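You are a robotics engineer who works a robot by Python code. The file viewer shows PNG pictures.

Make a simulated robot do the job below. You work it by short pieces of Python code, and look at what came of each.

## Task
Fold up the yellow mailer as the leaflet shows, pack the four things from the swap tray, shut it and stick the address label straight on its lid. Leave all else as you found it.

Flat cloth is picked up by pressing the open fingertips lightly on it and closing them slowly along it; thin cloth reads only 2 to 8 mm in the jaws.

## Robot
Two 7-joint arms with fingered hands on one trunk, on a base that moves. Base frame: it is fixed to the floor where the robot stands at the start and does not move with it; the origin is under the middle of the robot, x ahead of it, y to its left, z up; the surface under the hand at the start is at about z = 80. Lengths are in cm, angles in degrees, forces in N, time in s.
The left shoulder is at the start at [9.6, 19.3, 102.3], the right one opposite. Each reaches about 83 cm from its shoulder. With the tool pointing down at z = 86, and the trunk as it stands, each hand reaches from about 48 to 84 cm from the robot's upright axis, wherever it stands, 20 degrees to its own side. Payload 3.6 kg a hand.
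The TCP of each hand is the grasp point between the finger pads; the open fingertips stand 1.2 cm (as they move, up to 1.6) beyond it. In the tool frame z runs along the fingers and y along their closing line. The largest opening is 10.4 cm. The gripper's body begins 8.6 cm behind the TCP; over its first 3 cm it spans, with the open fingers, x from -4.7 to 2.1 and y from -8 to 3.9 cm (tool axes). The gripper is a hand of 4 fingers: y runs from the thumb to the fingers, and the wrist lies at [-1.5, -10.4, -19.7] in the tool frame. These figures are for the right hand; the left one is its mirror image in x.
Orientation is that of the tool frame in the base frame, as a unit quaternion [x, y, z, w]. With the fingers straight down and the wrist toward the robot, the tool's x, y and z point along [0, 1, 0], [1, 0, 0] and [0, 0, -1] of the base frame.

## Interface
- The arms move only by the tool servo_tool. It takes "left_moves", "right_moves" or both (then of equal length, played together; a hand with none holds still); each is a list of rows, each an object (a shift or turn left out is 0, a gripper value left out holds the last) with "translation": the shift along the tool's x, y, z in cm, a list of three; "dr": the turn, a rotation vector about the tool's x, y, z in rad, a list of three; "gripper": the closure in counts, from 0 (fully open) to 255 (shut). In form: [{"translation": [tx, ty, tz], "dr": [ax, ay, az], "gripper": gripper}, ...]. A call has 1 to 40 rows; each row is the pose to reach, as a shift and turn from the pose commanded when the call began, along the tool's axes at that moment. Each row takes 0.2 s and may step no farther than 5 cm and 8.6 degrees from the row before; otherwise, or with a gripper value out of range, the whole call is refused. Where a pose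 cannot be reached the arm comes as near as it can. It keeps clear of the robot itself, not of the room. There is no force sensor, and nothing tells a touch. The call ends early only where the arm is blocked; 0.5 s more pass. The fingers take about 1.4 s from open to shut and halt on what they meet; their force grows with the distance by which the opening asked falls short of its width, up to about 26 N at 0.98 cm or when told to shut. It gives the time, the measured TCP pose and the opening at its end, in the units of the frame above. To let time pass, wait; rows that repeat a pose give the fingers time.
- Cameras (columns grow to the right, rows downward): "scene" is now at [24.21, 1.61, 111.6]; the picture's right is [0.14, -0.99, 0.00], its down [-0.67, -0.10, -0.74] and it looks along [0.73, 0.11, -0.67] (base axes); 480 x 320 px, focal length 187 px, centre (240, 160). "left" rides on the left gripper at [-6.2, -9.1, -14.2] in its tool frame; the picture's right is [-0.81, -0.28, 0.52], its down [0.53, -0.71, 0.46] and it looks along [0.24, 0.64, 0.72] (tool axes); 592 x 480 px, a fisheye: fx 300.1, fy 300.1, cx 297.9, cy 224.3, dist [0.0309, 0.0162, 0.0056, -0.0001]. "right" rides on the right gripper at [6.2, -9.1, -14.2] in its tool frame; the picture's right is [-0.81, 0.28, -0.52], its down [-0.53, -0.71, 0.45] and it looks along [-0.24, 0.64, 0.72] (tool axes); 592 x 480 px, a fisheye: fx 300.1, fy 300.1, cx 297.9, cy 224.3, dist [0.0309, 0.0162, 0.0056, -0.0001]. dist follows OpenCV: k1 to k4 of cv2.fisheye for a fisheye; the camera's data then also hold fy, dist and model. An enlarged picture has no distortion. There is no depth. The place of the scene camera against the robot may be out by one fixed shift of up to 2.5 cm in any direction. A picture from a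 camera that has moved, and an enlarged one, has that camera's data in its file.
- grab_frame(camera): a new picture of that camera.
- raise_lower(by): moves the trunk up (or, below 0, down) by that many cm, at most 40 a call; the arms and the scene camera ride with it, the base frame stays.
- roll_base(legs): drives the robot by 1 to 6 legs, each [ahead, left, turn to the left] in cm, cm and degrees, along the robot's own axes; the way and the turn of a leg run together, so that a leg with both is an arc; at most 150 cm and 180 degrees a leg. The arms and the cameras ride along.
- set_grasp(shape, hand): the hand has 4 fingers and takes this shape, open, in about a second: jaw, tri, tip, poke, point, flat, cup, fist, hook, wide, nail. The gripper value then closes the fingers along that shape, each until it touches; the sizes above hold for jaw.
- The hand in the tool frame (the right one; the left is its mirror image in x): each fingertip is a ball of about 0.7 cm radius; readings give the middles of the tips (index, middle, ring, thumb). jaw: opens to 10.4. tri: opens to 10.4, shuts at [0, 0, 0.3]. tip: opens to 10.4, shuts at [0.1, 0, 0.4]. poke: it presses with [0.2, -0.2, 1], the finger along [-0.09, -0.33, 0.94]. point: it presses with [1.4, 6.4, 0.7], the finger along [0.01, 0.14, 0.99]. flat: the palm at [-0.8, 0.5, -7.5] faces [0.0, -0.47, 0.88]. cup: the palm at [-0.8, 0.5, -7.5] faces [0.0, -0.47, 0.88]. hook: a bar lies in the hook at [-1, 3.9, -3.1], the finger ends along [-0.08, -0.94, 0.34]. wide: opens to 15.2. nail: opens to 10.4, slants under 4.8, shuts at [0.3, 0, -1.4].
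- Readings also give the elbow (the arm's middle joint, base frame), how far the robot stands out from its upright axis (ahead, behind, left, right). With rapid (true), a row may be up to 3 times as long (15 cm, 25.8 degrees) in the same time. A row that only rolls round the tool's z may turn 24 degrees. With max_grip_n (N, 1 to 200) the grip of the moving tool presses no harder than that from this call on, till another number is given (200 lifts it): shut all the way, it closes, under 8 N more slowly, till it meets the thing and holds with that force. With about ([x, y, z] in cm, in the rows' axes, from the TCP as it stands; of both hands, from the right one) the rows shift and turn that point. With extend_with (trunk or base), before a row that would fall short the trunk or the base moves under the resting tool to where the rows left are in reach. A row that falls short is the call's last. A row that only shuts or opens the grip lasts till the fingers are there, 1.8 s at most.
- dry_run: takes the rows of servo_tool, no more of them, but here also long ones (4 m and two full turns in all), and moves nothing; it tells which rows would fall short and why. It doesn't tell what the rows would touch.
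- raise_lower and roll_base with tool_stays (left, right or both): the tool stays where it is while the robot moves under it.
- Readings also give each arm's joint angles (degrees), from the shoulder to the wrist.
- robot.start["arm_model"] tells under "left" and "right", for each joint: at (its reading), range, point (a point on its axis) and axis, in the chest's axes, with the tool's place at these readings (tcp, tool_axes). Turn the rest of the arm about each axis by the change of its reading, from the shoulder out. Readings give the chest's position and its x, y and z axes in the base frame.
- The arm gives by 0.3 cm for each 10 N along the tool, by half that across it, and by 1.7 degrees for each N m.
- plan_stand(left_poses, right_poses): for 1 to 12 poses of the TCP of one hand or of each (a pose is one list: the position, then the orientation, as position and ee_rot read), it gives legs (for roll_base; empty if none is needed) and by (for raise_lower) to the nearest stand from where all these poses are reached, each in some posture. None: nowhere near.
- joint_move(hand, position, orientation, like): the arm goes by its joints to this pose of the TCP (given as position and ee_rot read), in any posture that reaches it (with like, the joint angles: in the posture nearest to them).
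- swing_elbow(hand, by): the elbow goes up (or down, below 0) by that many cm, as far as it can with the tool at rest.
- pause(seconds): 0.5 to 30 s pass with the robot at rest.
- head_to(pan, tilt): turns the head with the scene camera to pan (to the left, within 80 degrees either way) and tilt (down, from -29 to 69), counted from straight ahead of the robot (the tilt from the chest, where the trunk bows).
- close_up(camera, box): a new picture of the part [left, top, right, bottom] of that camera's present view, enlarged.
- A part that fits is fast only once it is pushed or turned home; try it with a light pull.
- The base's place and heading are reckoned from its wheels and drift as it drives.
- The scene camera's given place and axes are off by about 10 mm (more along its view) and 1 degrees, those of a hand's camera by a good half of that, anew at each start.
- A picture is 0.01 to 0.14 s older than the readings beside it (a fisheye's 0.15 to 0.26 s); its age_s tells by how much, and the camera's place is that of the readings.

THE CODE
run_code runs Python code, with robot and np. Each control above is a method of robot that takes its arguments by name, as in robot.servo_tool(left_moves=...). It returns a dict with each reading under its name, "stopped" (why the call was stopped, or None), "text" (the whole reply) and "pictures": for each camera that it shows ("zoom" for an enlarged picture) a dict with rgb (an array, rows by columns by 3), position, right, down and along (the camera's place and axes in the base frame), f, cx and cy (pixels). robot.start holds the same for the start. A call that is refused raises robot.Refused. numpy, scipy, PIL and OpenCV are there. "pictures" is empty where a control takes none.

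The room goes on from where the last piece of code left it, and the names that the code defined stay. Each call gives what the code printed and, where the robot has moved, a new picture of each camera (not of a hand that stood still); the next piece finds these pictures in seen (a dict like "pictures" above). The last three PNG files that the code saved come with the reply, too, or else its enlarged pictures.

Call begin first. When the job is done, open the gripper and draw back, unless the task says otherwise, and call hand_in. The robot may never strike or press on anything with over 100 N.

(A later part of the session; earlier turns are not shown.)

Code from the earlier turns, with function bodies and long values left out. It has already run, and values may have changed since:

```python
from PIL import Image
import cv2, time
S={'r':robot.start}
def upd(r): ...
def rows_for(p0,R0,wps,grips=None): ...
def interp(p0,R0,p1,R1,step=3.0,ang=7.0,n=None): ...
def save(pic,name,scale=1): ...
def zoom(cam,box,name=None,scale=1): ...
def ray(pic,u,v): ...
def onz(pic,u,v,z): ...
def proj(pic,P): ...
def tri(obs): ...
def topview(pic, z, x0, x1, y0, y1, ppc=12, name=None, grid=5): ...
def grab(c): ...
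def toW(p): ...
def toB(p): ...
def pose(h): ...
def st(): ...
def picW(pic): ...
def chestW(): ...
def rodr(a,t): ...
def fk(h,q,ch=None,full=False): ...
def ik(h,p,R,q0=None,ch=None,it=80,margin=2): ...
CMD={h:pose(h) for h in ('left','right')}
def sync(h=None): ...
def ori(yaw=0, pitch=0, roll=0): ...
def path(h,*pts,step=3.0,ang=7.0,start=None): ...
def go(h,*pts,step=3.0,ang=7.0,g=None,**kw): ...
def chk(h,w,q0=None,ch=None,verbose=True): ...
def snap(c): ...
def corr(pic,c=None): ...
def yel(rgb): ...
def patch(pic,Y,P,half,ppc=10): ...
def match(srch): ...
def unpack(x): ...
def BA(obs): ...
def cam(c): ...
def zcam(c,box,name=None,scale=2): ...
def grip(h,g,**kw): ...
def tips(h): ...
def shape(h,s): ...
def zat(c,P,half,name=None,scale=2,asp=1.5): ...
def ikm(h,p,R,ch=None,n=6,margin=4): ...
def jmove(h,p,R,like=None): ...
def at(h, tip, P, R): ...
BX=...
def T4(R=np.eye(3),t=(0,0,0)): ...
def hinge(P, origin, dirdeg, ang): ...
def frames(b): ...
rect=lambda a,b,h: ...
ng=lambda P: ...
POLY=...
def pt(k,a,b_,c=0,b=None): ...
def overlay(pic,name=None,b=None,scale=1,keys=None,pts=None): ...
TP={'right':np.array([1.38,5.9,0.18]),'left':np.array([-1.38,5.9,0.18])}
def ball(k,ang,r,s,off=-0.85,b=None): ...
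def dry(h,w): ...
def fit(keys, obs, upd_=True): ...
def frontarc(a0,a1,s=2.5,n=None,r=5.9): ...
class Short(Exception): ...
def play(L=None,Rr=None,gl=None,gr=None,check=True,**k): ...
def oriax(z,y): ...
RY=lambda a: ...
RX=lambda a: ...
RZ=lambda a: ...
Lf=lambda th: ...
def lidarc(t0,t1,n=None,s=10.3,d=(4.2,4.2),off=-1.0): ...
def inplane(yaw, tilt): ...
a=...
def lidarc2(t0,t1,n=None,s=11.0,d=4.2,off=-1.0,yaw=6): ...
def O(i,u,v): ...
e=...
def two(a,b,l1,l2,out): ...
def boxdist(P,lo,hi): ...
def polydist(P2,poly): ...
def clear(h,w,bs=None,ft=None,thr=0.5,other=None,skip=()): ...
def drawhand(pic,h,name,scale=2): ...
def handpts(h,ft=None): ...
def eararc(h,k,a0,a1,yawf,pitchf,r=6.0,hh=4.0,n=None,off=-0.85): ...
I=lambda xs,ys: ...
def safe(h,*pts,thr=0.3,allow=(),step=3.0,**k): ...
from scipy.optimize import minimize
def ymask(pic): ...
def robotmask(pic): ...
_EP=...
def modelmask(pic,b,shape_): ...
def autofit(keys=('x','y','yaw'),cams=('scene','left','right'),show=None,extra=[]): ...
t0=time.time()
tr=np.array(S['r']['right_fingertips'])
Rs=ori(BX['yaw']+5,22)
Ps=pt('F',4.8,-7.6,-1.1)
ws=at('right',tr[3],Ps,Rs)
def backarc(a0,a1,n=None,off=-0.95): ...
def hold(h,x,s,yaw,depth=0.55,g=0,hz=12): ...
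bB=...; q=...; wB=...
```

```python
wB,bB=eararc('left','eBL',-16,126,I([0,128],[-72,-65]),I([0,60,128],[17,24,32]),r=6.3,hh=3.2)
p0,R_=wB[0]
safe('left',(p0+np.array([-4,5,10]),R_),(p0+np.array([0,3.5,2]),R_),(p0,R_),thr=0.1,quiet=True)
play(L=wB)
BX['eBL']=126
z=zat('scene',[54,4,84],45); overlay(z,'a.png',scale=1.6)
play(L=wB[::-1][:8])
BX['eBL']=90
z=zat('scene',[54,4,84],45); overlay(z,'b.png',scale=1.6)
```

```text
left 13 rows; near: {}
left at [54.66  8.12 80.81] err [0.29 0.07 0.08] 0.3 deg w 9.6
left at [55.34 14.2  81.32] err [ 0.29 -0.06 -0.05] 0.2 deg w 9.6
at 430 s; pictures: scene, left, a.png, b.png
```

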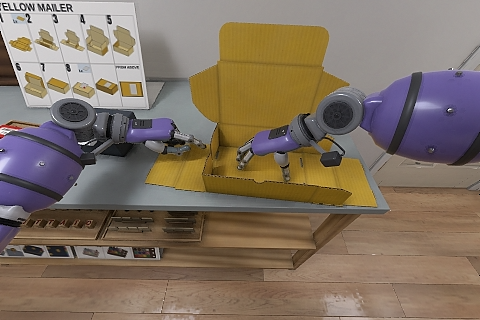

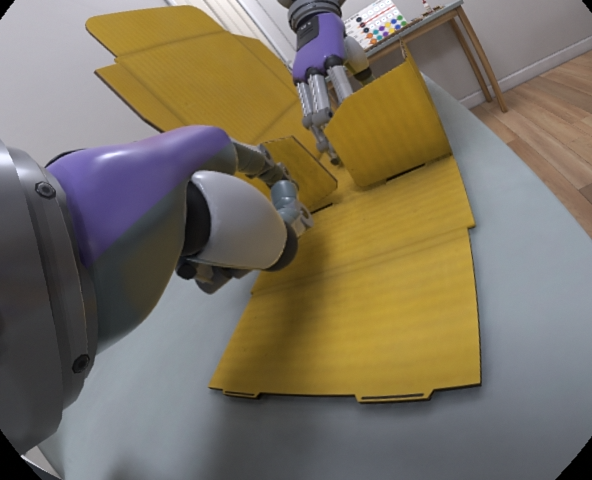

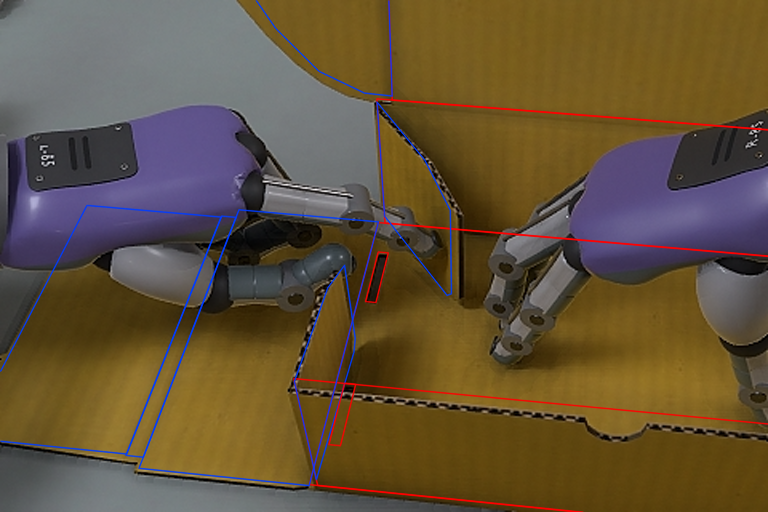

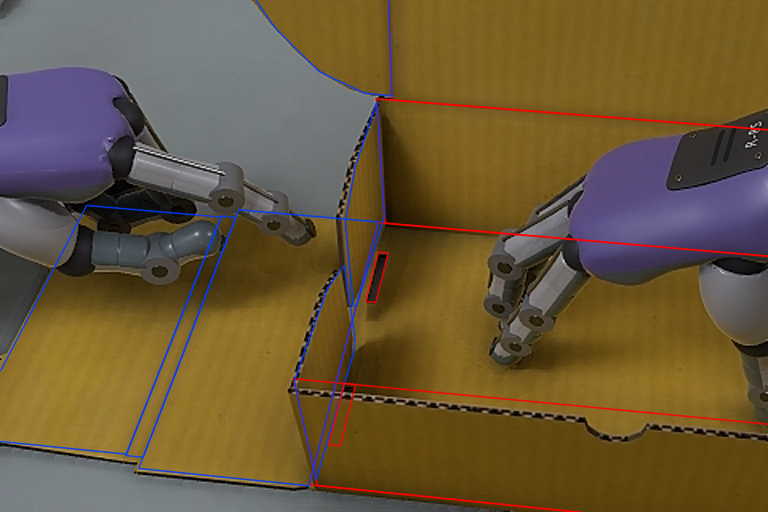

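```python
wB,bB=eararc('left','eBL',75,132,I([0,128],[-72,-65]),I([0,60,128],[17,24,32]),r=6.0,hh=3.2)
play(L=wB+[wB[-1]]*3+wB[::-1],quiet=True)
go('left',(CMD['left'][0]+np.array([-2,4,13]),ori(-70,10)),quiet=True)
BX['eBL']=93
go('right',CMD['right'][0]+np.array([0,0,3]),CMD['right'][0]+np.array([-1,-1,12]),([45,-24,96],ori(55,10)),quiet=True)
shape('left','jaw'); shape('right','point')
hold('left',-1.2,1.0,-78)
print(S['r']['right_fingertips']); TP['right']=np.array(S['r']['right_fingertips'][0])
PIC=autofit(('x','y','yaw','B','L'),show=('scene','right'))
wF,bF=eararc('right','eFR',-14,132,I([0,128],[50,85]),I([0,128],[25,28]),hh=3.0); _,q=chk('right',path('right',wF[0])); chk('right',wF,q); clear('right',wF,bF)
BX['eFR']=92
wB,bB=eararc('right','eBR',-16,132,I([0,128],[78,66]),I([0,60,128],[22,27,32]),r=6.2,hh=3.2); _,q=chk('right',path('right',wB[0])); chk('right',wB,q); clear('right',wB,bB)
BX['eFR']=0
```

```text
left 8 rows; near: {}
left 4 rows; near: {}
left at [50.7  -4.92 81.28] err [ 0.34 -0.04  0.58] 1.1 deg w 10.05
[81.15 81.17 81.33 80.86]
[[1.38, 6.31, 0.08], [-1.01, -0.66, -5.69], [-2.48, -1.0, -6.21], [1.77, 3.15, -2.67]]
{'x': 51.39, 'y': -5.67, 'yaw': -5.41, 'B': 81.44, 'L': -6.2}
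right worst 0.33 cm 1.1 deg q [ 134.  102. -145.  122.  162.  -13. -107.]
right worst 1.13 cm 4.1 deg q [ 61.  57. -45.  84. 130. -60. -88.]
right 20 rows; near: {'eFR/index': (0.0, 2)}
right worst 0.01 cm 0.0 deg q [  96.   43.  -83.   31.  151.  -76. -105.]
right worst 0.01 cm 0.0 deg q [  79.   65.  -77.   90.  162.  -31. -103.]
right 20 rows; near: {'eBR/index': (-0.4, 2)}
at 446 s; pictures: scene, right, left, fit.png
```

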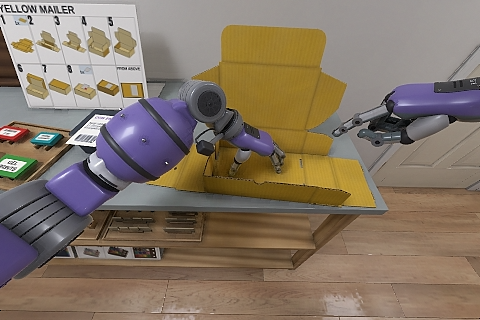

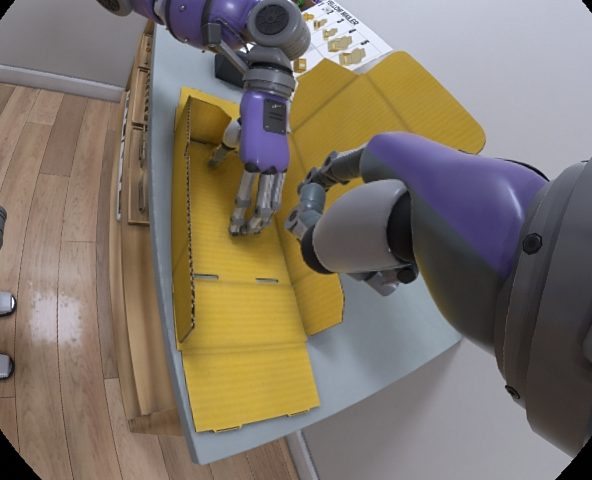

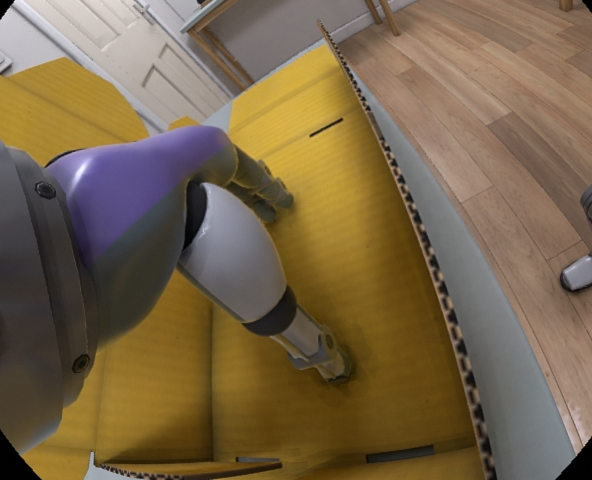

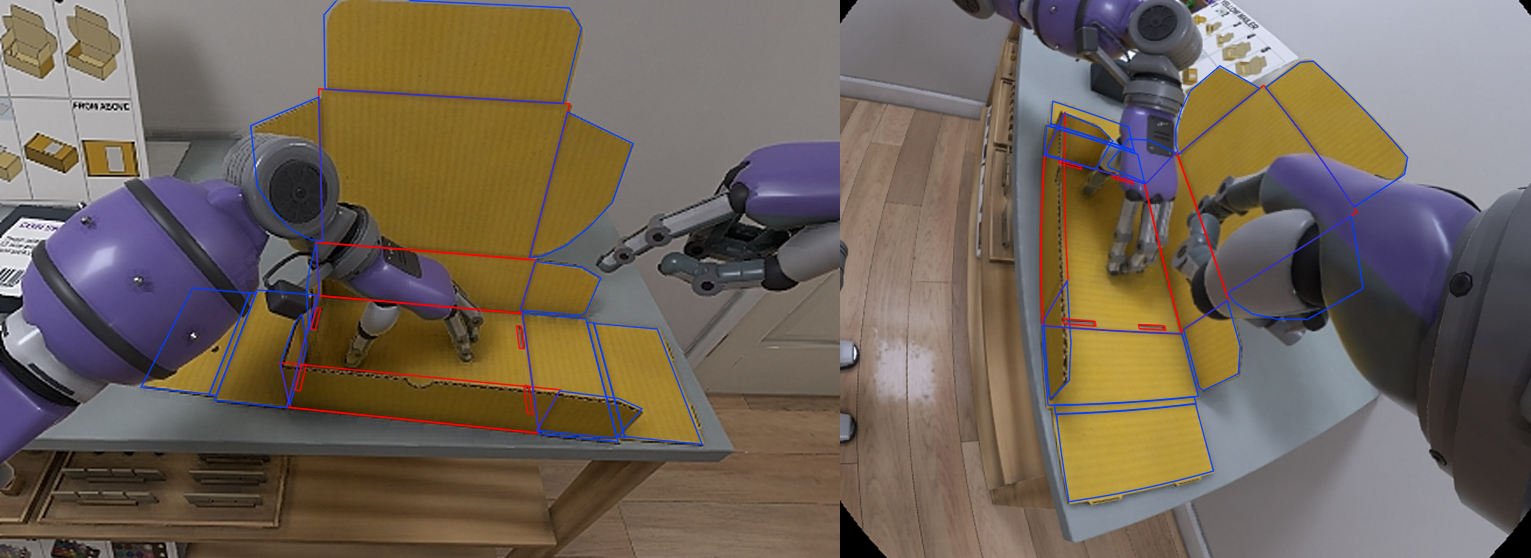

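```python
BX['F']=88
print(S['r']['right_joint angles'])
wF,bF=eararc('right','eFR',-16,133,I([0,128],[58,80]),I([0,128],[12,24]),hh=3.2); _,q=chk('right',path('right',wF[0])); chk('right',wF,q); clear('right',wF,bF)
p0,R_=wF[0]
dry('right',[(p0+np.array([-1,-2,9]),R_)]+wF)
```

```text
[116.8, 84.9, -88.5, 119.1, 110.2, -46.3, -29.8]
right worst 0.01 cm 0.0 deg q [ 102.   96. -107.  123.  121.  -21.  -62.]
right worst 0.02 cm 0.0 deg q [  99.   67. -100.   93.  157.  -39. -100.]
right 20 rows; near: {'eFR/index': (0.0, 3)}
every row is in reach
right fingertips at the last pose, as now bent (base frame): [[52.1, -23.3, 83.5], [54.7, -32.0, 85.9], [56.1, -32.4, 86.2], [51.8, -27.4, 84.6]]
at 446 s; pictures: scene
```

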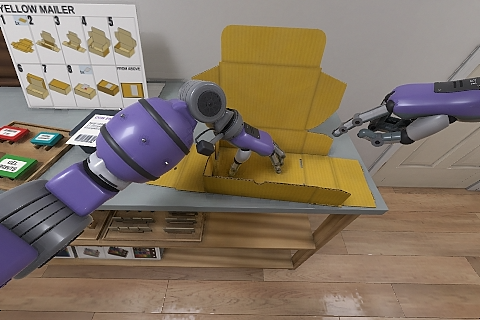

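```python
safe('right',(p0+np.array([-1,-2,9]),R_),(p0,R_),thr=0.1,quiet=True)
play(Rr=wF+[wF[-1]]*2)
BX['eFR']=133
z=zat('scene',[48,-16,84],45); overlay(z,'a.png',scale=1.6)
play(Rr=wF[::-1][:9])
BX['eFR']=93
z=zat('scene',[48,-16,84],45); overlay(z,'b.png',scale=1.6)
```

```text
right 8 rows; near: {}
right at [ 47.5  -19.88  80.95] err [-0.05 -0.23 -0.05] 0.6 deg w 9.6
right at [ 46.21 -26.3   81.5 ] err [-0.03 -0.28 -0.07] 0.1 deg w 0.0
at 457 s; pictures: scene, right, left, a.png, b.png
```

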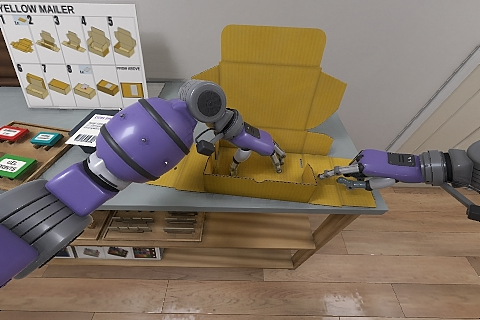

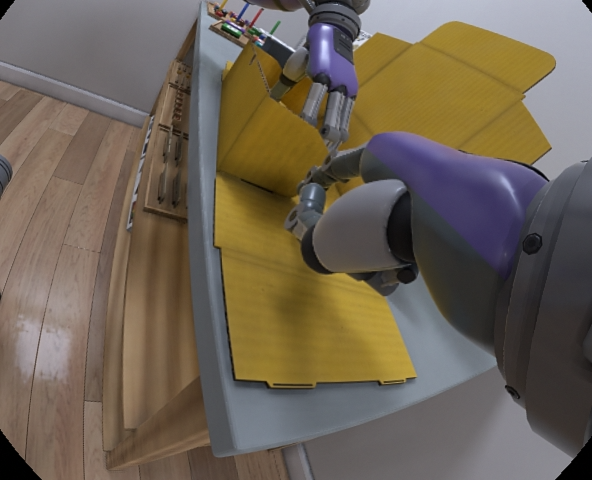

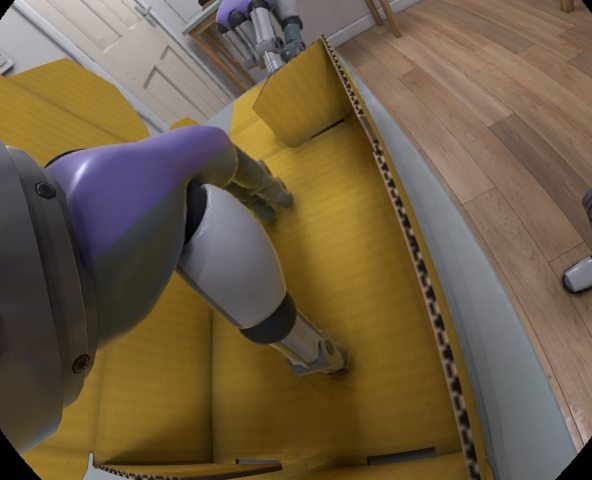

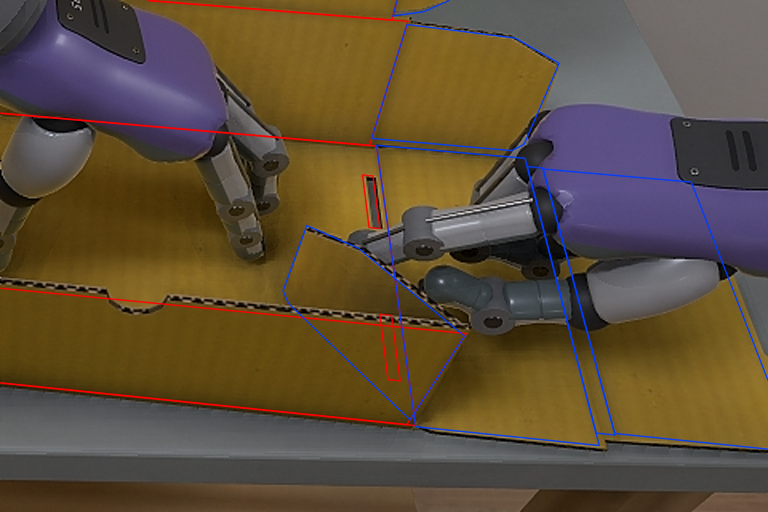

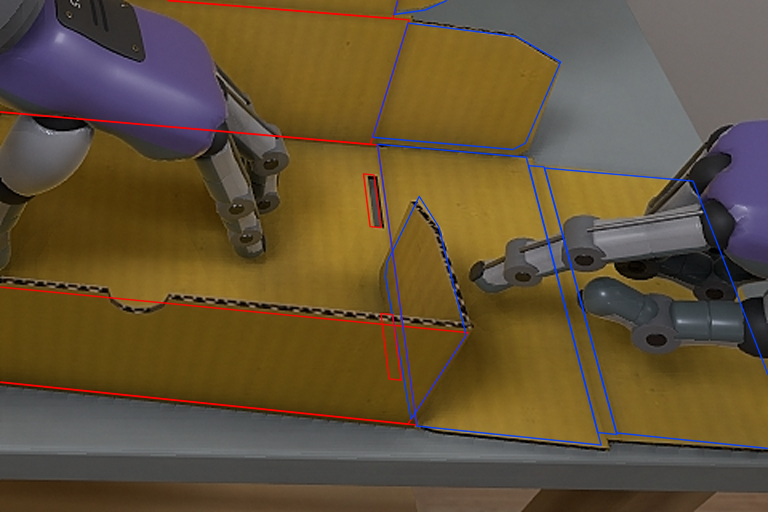

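```python
BX['eFR']=95
wB,bB=eararc('right','eBR',-16,132,I([0,128],[76,66]),I([0,60,128],[19,25,31]),r=6.2,hh=3.2)
p0,R_=wB[0]
safe('right',(CMD['right'][0]+np.array([0,-6,1.5]),CMD['right'][1]),(p0+np.array([-1,-4.5,1.5]),R_),(p0,R_),thr=0.1,quiet=True)
play(Rr=wB+[wB[-1]]*2)
BX['eBR']=132
z=zat('scene',[52,-16,84],45); overlay(z,'a.png',scale=1.6)
play(Rr=wB[::-1][:9])
BX['eBR']=93
z=zat('scene',[52,-16,84],45); overlay(z,'b.png',scale=1.6)
```

```text
right 10 rows; near: {}
right at [ 52.24 -19.8   80.72] err [ 0.07 -0.17 -0.15] 0.4 deg w 0.0
right at [ 51.45 -26.56  81.39] err [-0.1  -0.19 -0.04] 0.5 deg w 0.0
at 470 s; pictures: scene, right, a.png, b.png
```

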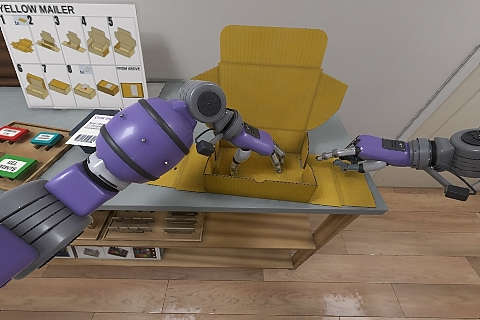

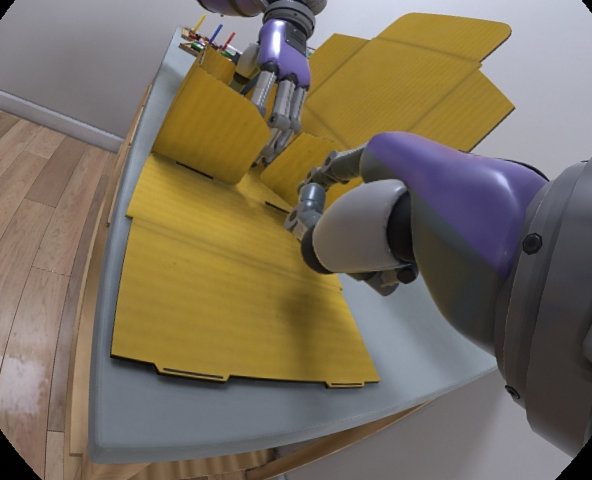

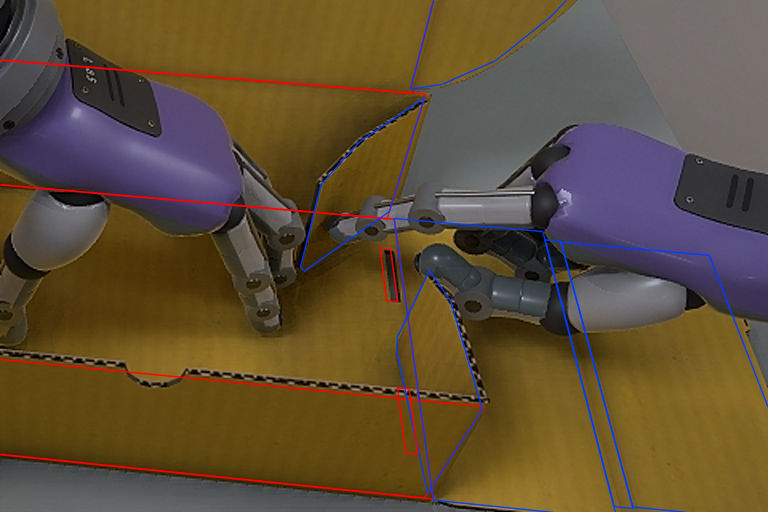

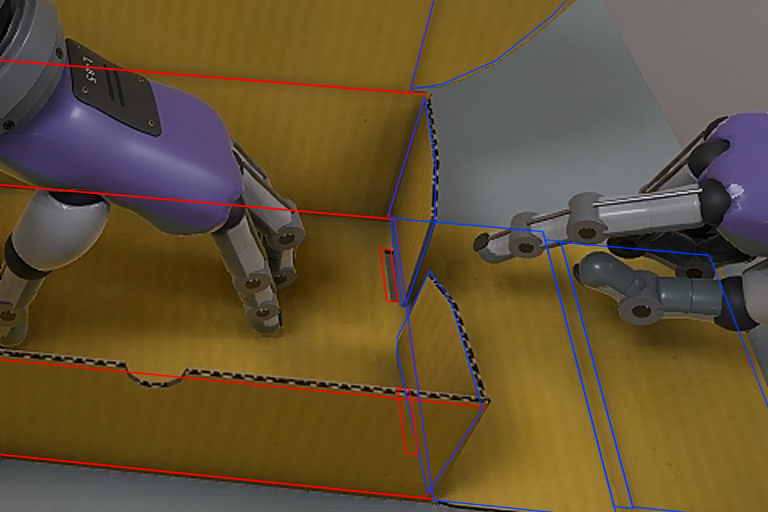

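```python
go('right',(CMD['right'][0]+np.array([-3,-5,10]),ori(55,15)),quiet=True)
go('left',CMD['left'][0]+np.array([0,0,3]),CMD['left'][0]+np.array([-1,0,12]),quiet=True)
grip('left',120,quiet=True)
Pg=pt('F',4.4,-1.5); Rg=ori(BX['yaw'],-1)
safe('left',(Pg+np.array([1.2,0,7]),ori(BX['yaw'],-6)),quiet=True)
safe('left',(Pg,Rg),step=1.5)
grip('left',255,max_grip_n=20)
bb=dict(BX); bb.update(x=46.7,y=-5,yaw=0)
go('left',(pt('F',4.4,-1.5,0,bb),ori(1,-2)),step=0.7,ang=2)
BX.update(bb)
grip('left',120,quiet=True)
go('left',(CMD['left'][0]+np.array([1,0,6.5]),ori(0,-6)),([45,2,94],ori(-45,0)),quiet=True)
PIC=autofit(('x','y','yaw','B','L'),show=('scene','right'))
```

```text
left 12 rows; near: {}
left 5 rows; near: {}
left at [43.91 -3.55 84.51] err [ 0.2  -0.12 -0.01] 0.3 deg w 5.43
left at [43.9  -3.55 84.51] err [ 0.19 -0.11 -0.01] 0.3 deg w 0.02
left at [39.1  -3.66 84.54] err [ 0.25 -0.16  0.02] 0.2 deg w 0.02
{'x': 46.37, 'y': -4.62, 'yaw': 2.95, 'B': 79.67, 'L': -0.05}
at 490 s; pictures: scene, right, left, fit.png
```

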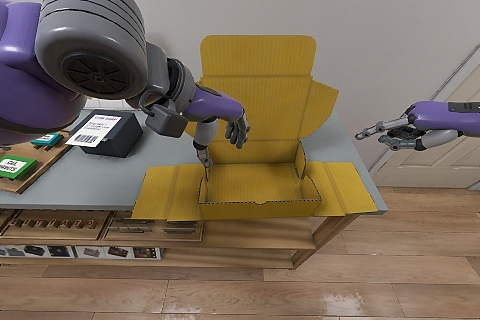

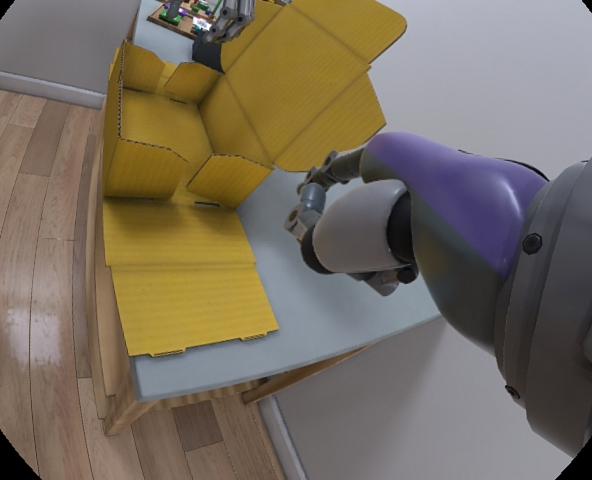

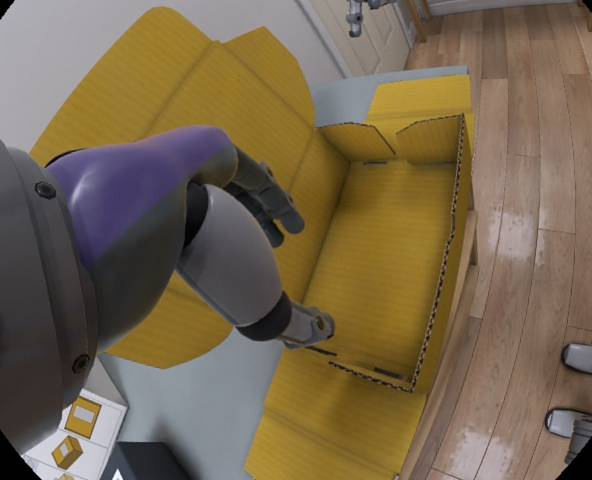

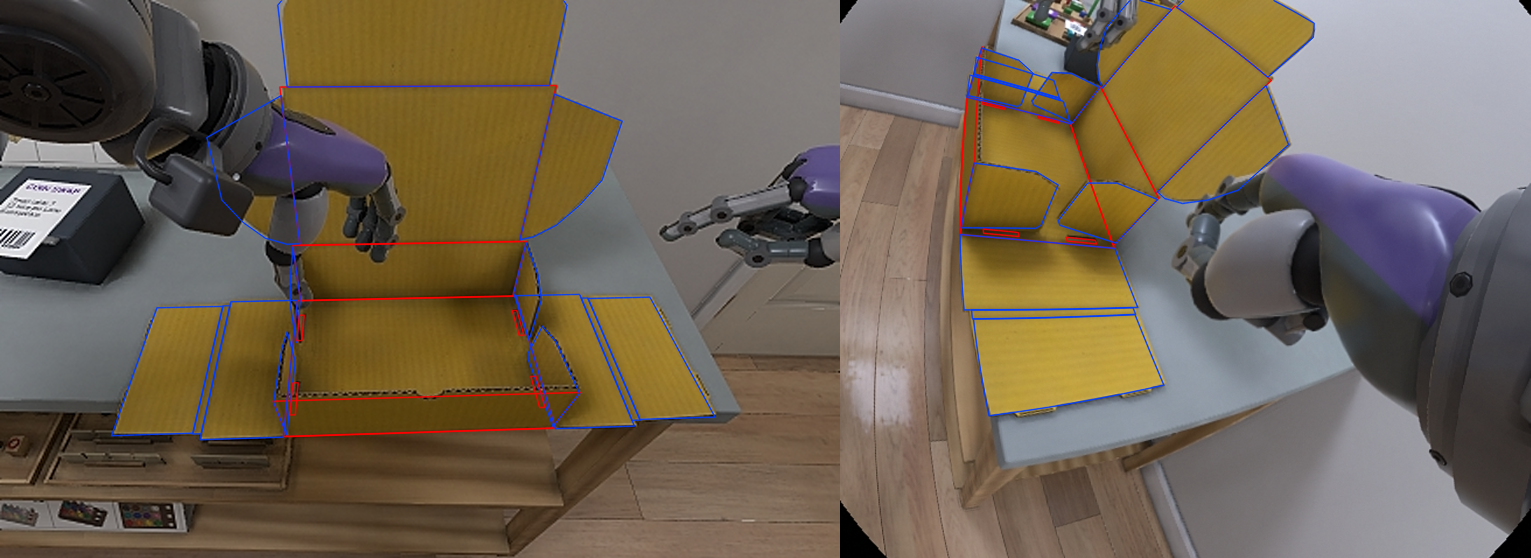

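```python
BX['F']=90
hold('left',0.2,2.6,-62,depth=0.45)
def sidearc(h,a0,a1,n=None):
    k='SR' if h=='right' else 'SL'; sg=-1 if h=='right' else 1; w=[];bs=[]
    for a in np.linspace(a0,a1,n or int(abs(a1-a0)/6)+2):
        b=dict(BX);b[k]=a
        P=pt(k,6.2,sg*6.0,-0.9,b)
        x0=min(40.2,P[0]); P[0]=np.interp(a,[12,30],[x0,P[0]+0.5])
        w.append(at(h,TP[h],P,ori(-sg*np.interp(a,[0,40,90],[22,35,50]),np.interp(a,[0,30,90],[62,55,35])))); b=dict(b); b[k]=max(a,BX[k]); bs.append(b)
    return w,bs
print(pt('SR',6.2,-6),pt('SL',6.2,6))
wS,bS=sidearc('right',-14,86); p0,R_=wS[0]
appr=path('right',([40,-30,88],ori(45,35)),(p0+np.array([-4,-3,4]),R_),(p0+np.array([-3,-1,0]),R_),(p0,R_))
_,q=chk('right',appr); chk('right',wS,q); clear('right',appr); clear('right',wS,bS)
dry('right',appr[::2]+wS)
```

```text
left 3 rows; near: {}
left 4 rows; near: {}
left at [46.75 -2.08 81.24] err [ 0.31 -0.07  0.44] 0.8 deg w 9.72
[81.03 81.06 81.4  80.92]
[ 41.32 -23.25  80.12] [39.43 13.4  80.12]
right worst 13.48 cm 24.3 deg q [ 158.  145. -145.  117.  130.  -41.  -89.]
right worst 13.48 cm 24.3 deg q [ 168.  145. -145.  128.  106.  -52.  -65.]
right 14 rows; near: {'table/index': (0.3, 13)}
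right 18 rows; near: {'table/index': (0.3, 0), 'SR/index': (-0.5, 6), 'PR/index': (-0.5, 8), 'IR/index': (-0.5, 8)}
every row is in reach
right fingertips at the last pose, as now bent (base frame): [[47.5, -29.6, 86.3], [46.0, -38.9, 86.8], [47.1, -39.9, 87.0], [45.4, -33.3, 86.6]]
at 493 s; pictures: scene, left
```

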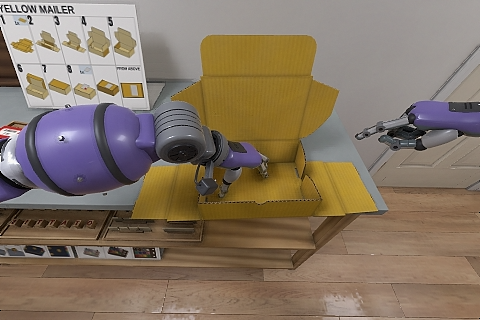

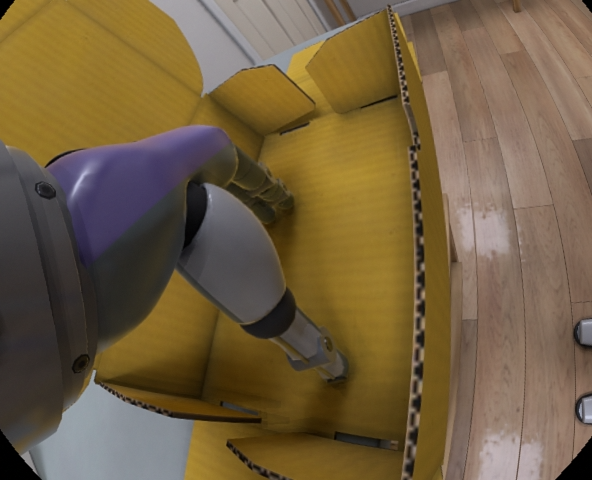

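```python
wS,bS=sidearc('right',-14,82)
play(Rr=appr); print(tips('right')[0],S['r']['right_joint angles'])
play(Rr=wS)
BX['SR']=82
z=zat('scene',[47,-14,86],60); overlay(z,'a.png',scale=1.7)
overlay(cam('left'),'b.png',scale=1.3); st()
```

```text
right at [ 37.93 -25.5   72.11] err [ 0.03 -0.24 -0.1 ] 0.5 deg w 0.0
[ 40.19 -23.09  77.64] [3.2, 2.3, 27.7, 90.8, 129.8, -59.2, -121.6]
right at [ 39.3  -23.54  82.25] err [ 0.08 -0.07 -0.09] 0.7 deg w 9.61
left [46.7  -2.32 81.39] y [ 0.51 -0.86  0.02] z [ 0.01 -0.01 -1.  ] w 9.88 jaw J [89.8, 34.4, -79.6, 110.0, 54.1, -54.8, 16.7] elb [ 31.49  34.56 101.15]
right [ 39.3  -23.54  82.25] y [0.54 0.58 0.6 ] z [ 0.41  0.44 -0.8 ] w 9.61 point J [-3.3, 44.2, 16.5, 117.6, 113.8, -40.8, -74.2] elb [ -2.02 -41.82  94.98]
t 501.7 base [2.34, -24.07, 17.0] trunk [-37.9, 15.7] chest [  5.71  -0.06 115.54]
at 502 s; pictures: scene, right, a.png, b.png
```

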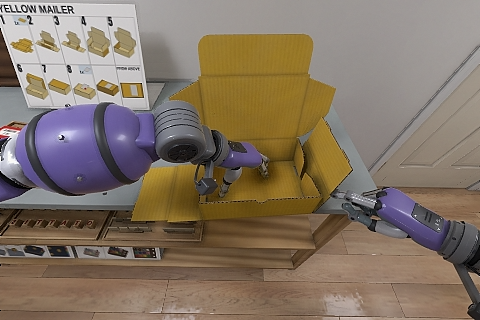

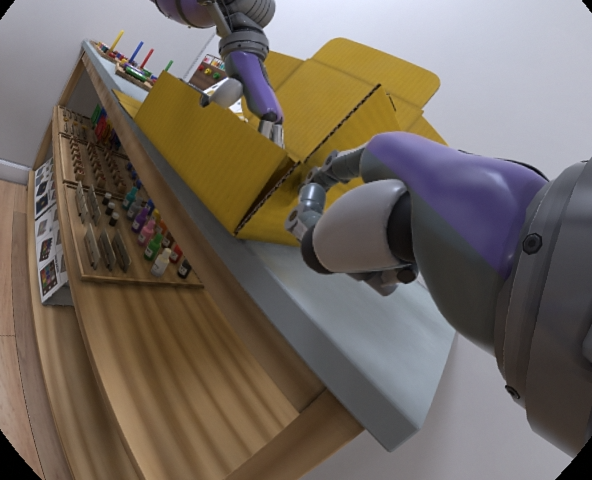

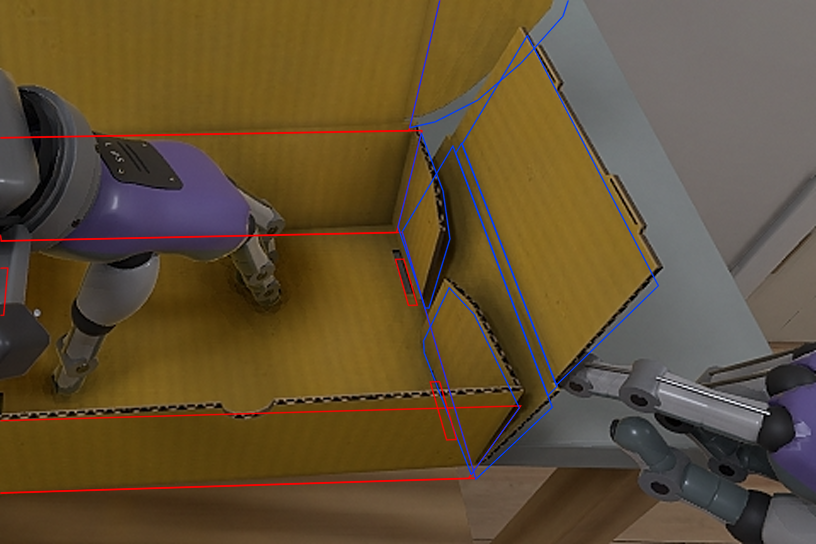

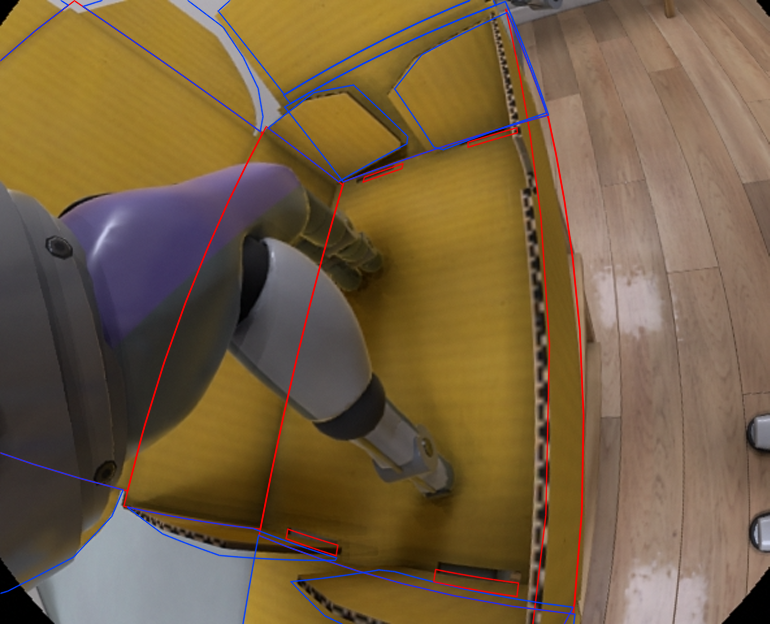

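```python
wS,bS=sidearc('right',80,30)
play(Rr=wS,quiet=True)
BX['SR']=47
go('right',CMD['right'][0]+np.array([-3,-4,0]),(np.array([38,-33,90]),ori(50,20)),([42,-30,99],ori(55,5)),quiet=True)
go('left',CMD['left'][0]+np.array([0,0,3]),CMD['left'][0]+np.array([-1,0,13]),([44,19,97],ori(-55,10)),quiet=True)
shape('right','jaw'); shape('left','point')
PIC=autofit(('x','y','yaw','SR'),show=('scene','left'))
st()
```

```text
{'x': 46.74, 'y': -4.91, 'yaw': 4.74, 'SR': 49.5}
left [44.25 18.88 97.15] y [ 0.56 -0.81  0.17] z [ 0.1  -0.14 -0.99] w 9.6 point J [91.7, 79.2, -59.4, 126.2, 97.1, -49.4, -12.8] elb [ 15.3   49.33 111.98]
right [ 42.26 -30.18  98.87] y [0.57 0.82 0.08] z [ 0.05  0.07 -1.  ] w 9.86 jaw J [-16.0, 87.7, 52.6, 116.9, 114.0, -61.0, -34.5] elb [  9.49 -50.23 113.91]
t 513.0 base [2.34, -24.07, 17.0] trunk [-37.9, 15.7] chest [  5.81   0.02 115.66]
at 513 s; pictures: scene, right, left, fit.png
```

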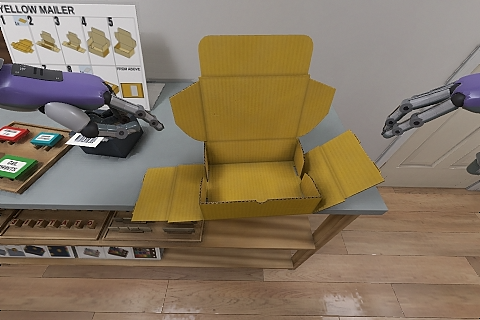

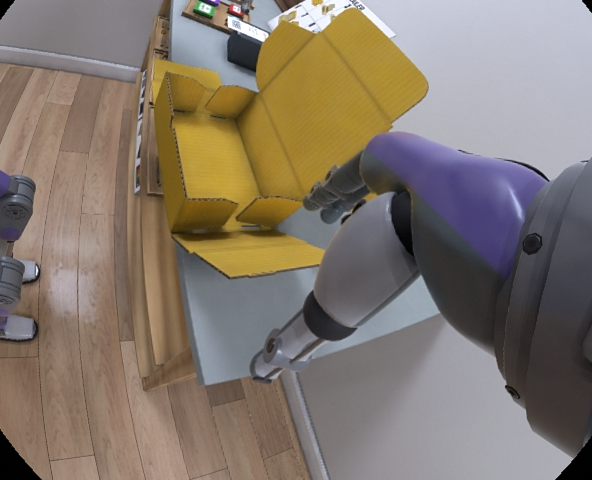

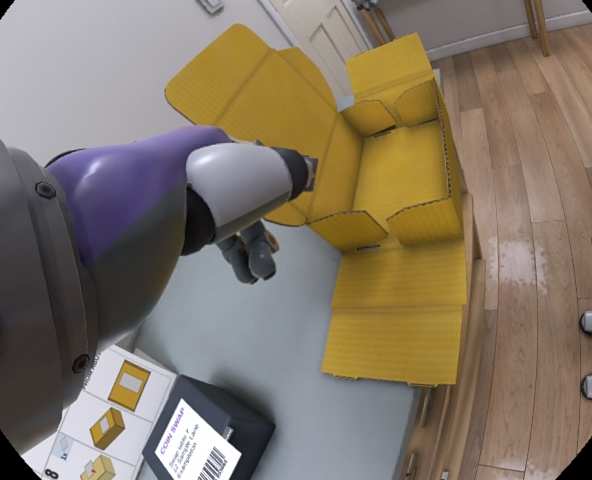

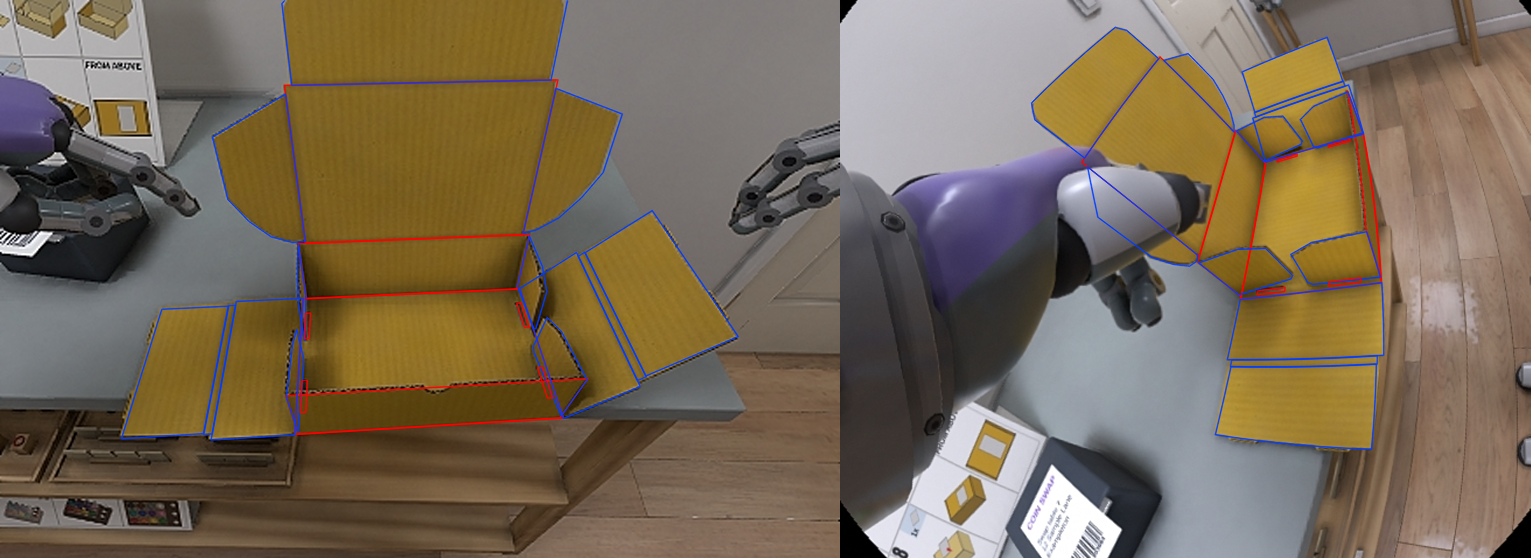

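```python
hold('right',0.2,-0.5,70,depth=0.5,hz=16)
print(S['r']['left_fingertips']); TP['left']=np.array(S['r']['left_fingertips'][0])
wS,bS=sidearc('left',-14,82); p0,R_=wS[0]
appr=path('left',([36,22,89],ori(-45,35)),(p0+np.array([-5,3,5]),R_),(p0+np.array([-4,1,0]),R_),(p0,R_))
clear('left',appr); clear('left',wS,bS)
dry('left',appr[::2]+wS); st()
```

```text
right 9 rows; near: {}
right 5 rows; near: {}
right at [47.13 -5.37 81.34] err [0.15 0.02 0.59] 1.0 deg w 9.76
[81.1  81.11 81.44 81.16]
[[-1.36, 6.28, -0.04], [1.01, -0.67, -5.79], [2.39, -0.97, -6.38], [-1.65, 3.17, -2.71]]
left 14 rows; near: {'SL/index': (0.3, 13)}
left 18 rows; near: {'SL/index': (-0.7, 2), 'PL/index': (-0.6, 7), 'IL/index': (-0.6, 7)}
every row is in reach
left fingertips at the last pose, as now bent (base frame): [[38.3, -4.2, 86.1], [31.8, 2.4, 86.5], [32.1, 4.0, 86.7], [34.6, -2.4, 86.3]]
left [44.03 18.89 97.02] y [ 0.56 -0.81  0.17] z [ 0.1  -0.14 -0.99] w 9.6 point J [91.7, 79.1, -59.4, 126.2, 97.0, -49.3, -12.8] elb [ 15.3   49.33 111.98]
right [47.13 -5.37 81.34] y [0.26 0.97 0.02] z [ 0.    0.02 -1.  ] w 9.76 jaw J [-50.7, 142.2, 50.0, 105.8, 106.0, -18.4, -23.7] elb [ 33.42 -36.42 117.51]
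t 518.5 base [2.34, -24.08, 17.0] trunk [-37.9, 15.7] chest [  5.59  -0.07 115.71]
at 519 s; pictures: scene, right
```

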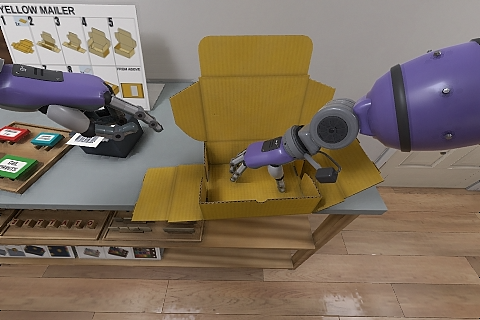

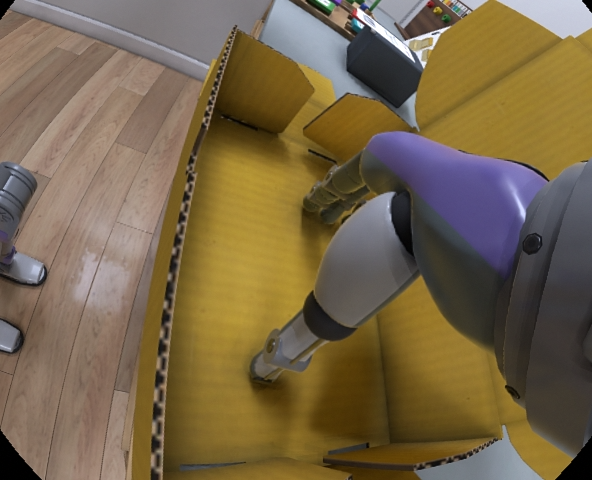

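```python
play(L=appr,quiet=True); play(L=wS)
BX['SL']=82
z=zat('scene',[47,6,86],60); overlay(z,'a.png',scale=1.7)
wS,bS=sidearc('left',80,30); play(L=wS,quiet=True)
BX['SL']=48
go('left',CMD['left'][0]+np.array([-3,4,0]),(np.array([38,24,91]),ori(-50,20)),([42,22,100],ori(-55,5)),quiet=True)
go('right',CMD['right'][0]+np.array([0,0,3]),CMD['right'][0]+np.array([-1,0,15]),([42,-27,101],ori(55,5)),quiet=True)
shape('left','jaw')
q,e,a=ik('right',np.array([44,-27,101.]),ori(50,5),[100,70,-70,115,100,-50,-20]); print(q,e,a)
jmove('right',[44,-27,101],ori(50,5),q)
PIC=autofit(('x','y','yaw','SR','SL'),show=('scene','left'))
st()
```

```text
DRY: left hand would fall short: row 10 (row 10: the arm would meet the robot's body; short by 0.8 cm and 2.0 degrees; another posture of the arm reaches the last pose; with extend_with the robot looks for a place from which the rows are in reach)
left fingertips at the last pose, as now bent (base frame): [[36.4, -0.6, 77.7], [28.3, 2.5, 74.4], [27.8, 4.1, 74.3], [32.5, -0.6, 76.3]]
Traceback (most recent call last):
  File "code79", line 2, in <module>
    play(L=appr,quiet=True); play(L=wS)
    ~~~~^^^^^^^^^^^^^^^^^^^
  File "code36", line 11, in play
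    print('DRY:',t[:600]); raise Short('dry run failed, nothing moved')
                           ^^^^^^^^^^^^^^^^^^^^^^^^^^^^^^^^^^^^^^^^^^^^
Short: dry run failed, nothing moved
at 521 s; pictures: scene
```

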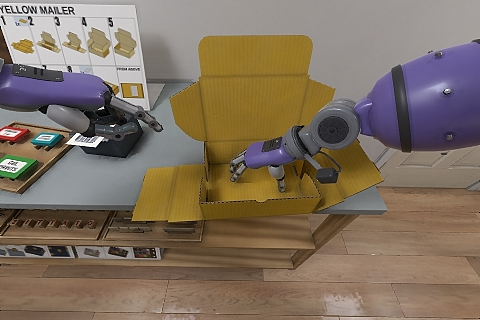

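```python
def sidearcL(a0,a1,n=None):
    w=[];bs=[]
    for a in np.linspace(a0,a1,n or int(abs(a1-a0)/6)+2):
        b=dict(BX);b['SL']=a
        P=pt('SL',6.3,5.8,-0.95,b); P[0]=np.interp(a,[12,30],[39.3,40.5])
        w.append(at('left',TP['left'],P,ori(-np.interp(a,[0,40,90],[32,38,50]),np.interp(a,[0,30,90],[60,53,35])))); b=dict(b); b['SL']=max(a,BX['SL']); bs.append(b)
    return w,bs
wS,bS=sidearcL(-18,82); p0,R_=wS[0]
appr=path('left',([36,24,89],ori(-50,35)),(p0+np.array([-4,5,5]),ori(-45,58)),(p0+np.array([-3,3,-0.5]),ori(-38,60)),(p0,R_))
clear('left',appr); clear('left',wS,bS)
dry('left',appr+wS)
```

```text
left 14 rows; near: {'SL/index': (0.5, 13)}
left 18 rows; near: {'SL/index': (-0.7, 3), 'PL/index': (-0.8, 6), 'IL/index': (-0.9, 7)}
every row is in reach
left fingertips at the last pose, as now bent (base frame): [[38.7, -4.0, 86.2], [32.2, 2.7, 86.6], [32.5, 4.2, 86.9], [35.0, -2.2, 86.5]]
at 521 s; pictures: scene
```

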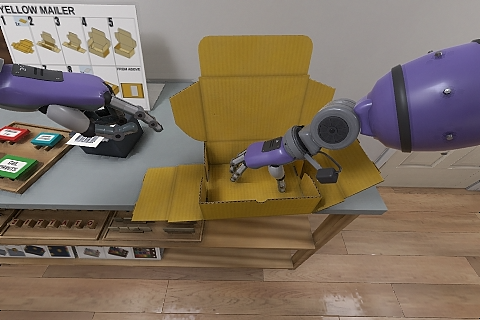

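```python
play(L=appr,quiet=True); play(L=wS)
BX['SL']=82
z=zat('scene',[47,6,86],60); overlay(z,'a.png',scale=1.7)
wS,bS=sidearcL(80,30); play(L=wS,quiet=True)
BX['SL']=48
go('left',CMD['left'][0]+np.array([-2,5,1]),(np.array([38,25,91]),ori(-50,20)),([42,22,100],ori(-55,5)),quiet=True)
go('right',CMD['right'][0]+np.array([0,0,3]),CMD['right'][0]+np.array([-1,0,15]),([42,-27,101],ori(55,5)),quiet=True)
shape('left','jaw')
q,e,a=ik('right',np.array([44,-27,101.]),ori(50,5),[100,70,-70,115,100,-50,-20]); print(q,e,a)
jmove('right',[44,-27,101],ori(50,5),q)
PIC=autofit(('x','y','yaw','SR','SL'),show=('scene','left'))
st()
```

```text
left at [38.31 13.12 82.44] err [ 0.12 -0.01  0.06] 0.2 deg w 0.0
[105.36  86.85 -64.87 119.6  107.71 -59.61 -19.43] 0.00013296148052084337 0.0005079331372151523
right [ 44.1  -27.1  100.81] [-40.9, 92.7, 82.8, 119.7, 109.6, -59.3, -19.4]
{'x': 46.78, 'y': -4.71, 'yaw': 4.75, 'SR': 48.41, 'SL': 55.28}
left [42.1  21.78 99.93] y [ 0.57 -0.82  0.08] z [ 0.05 -0.07 -1.  ] w 9.64 jaw J [-25.4, 96.8, 64.8, 126.6, 108.4, -53.9, -15.1] elb [ 13.52  49.82 115.9 ]
right [ 44.1  -27.1  100.81] y [0.64 0.76 0.09] z [ 0.06  0.07 -1.  ] w 10.42 jaw J [-40.9, 92.7, 82.8, 119.7, 109.6, -59.3, -19.4] elb [ 11.86 -50.35 114.38]
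t 544.2 base [2.34, -24.07, 17.0] trunk [-36.8, 16.8] chest [  5.89  -0.07 114.44]
at 545 s; pictures: scene, right, left, a.png, fit.png
```

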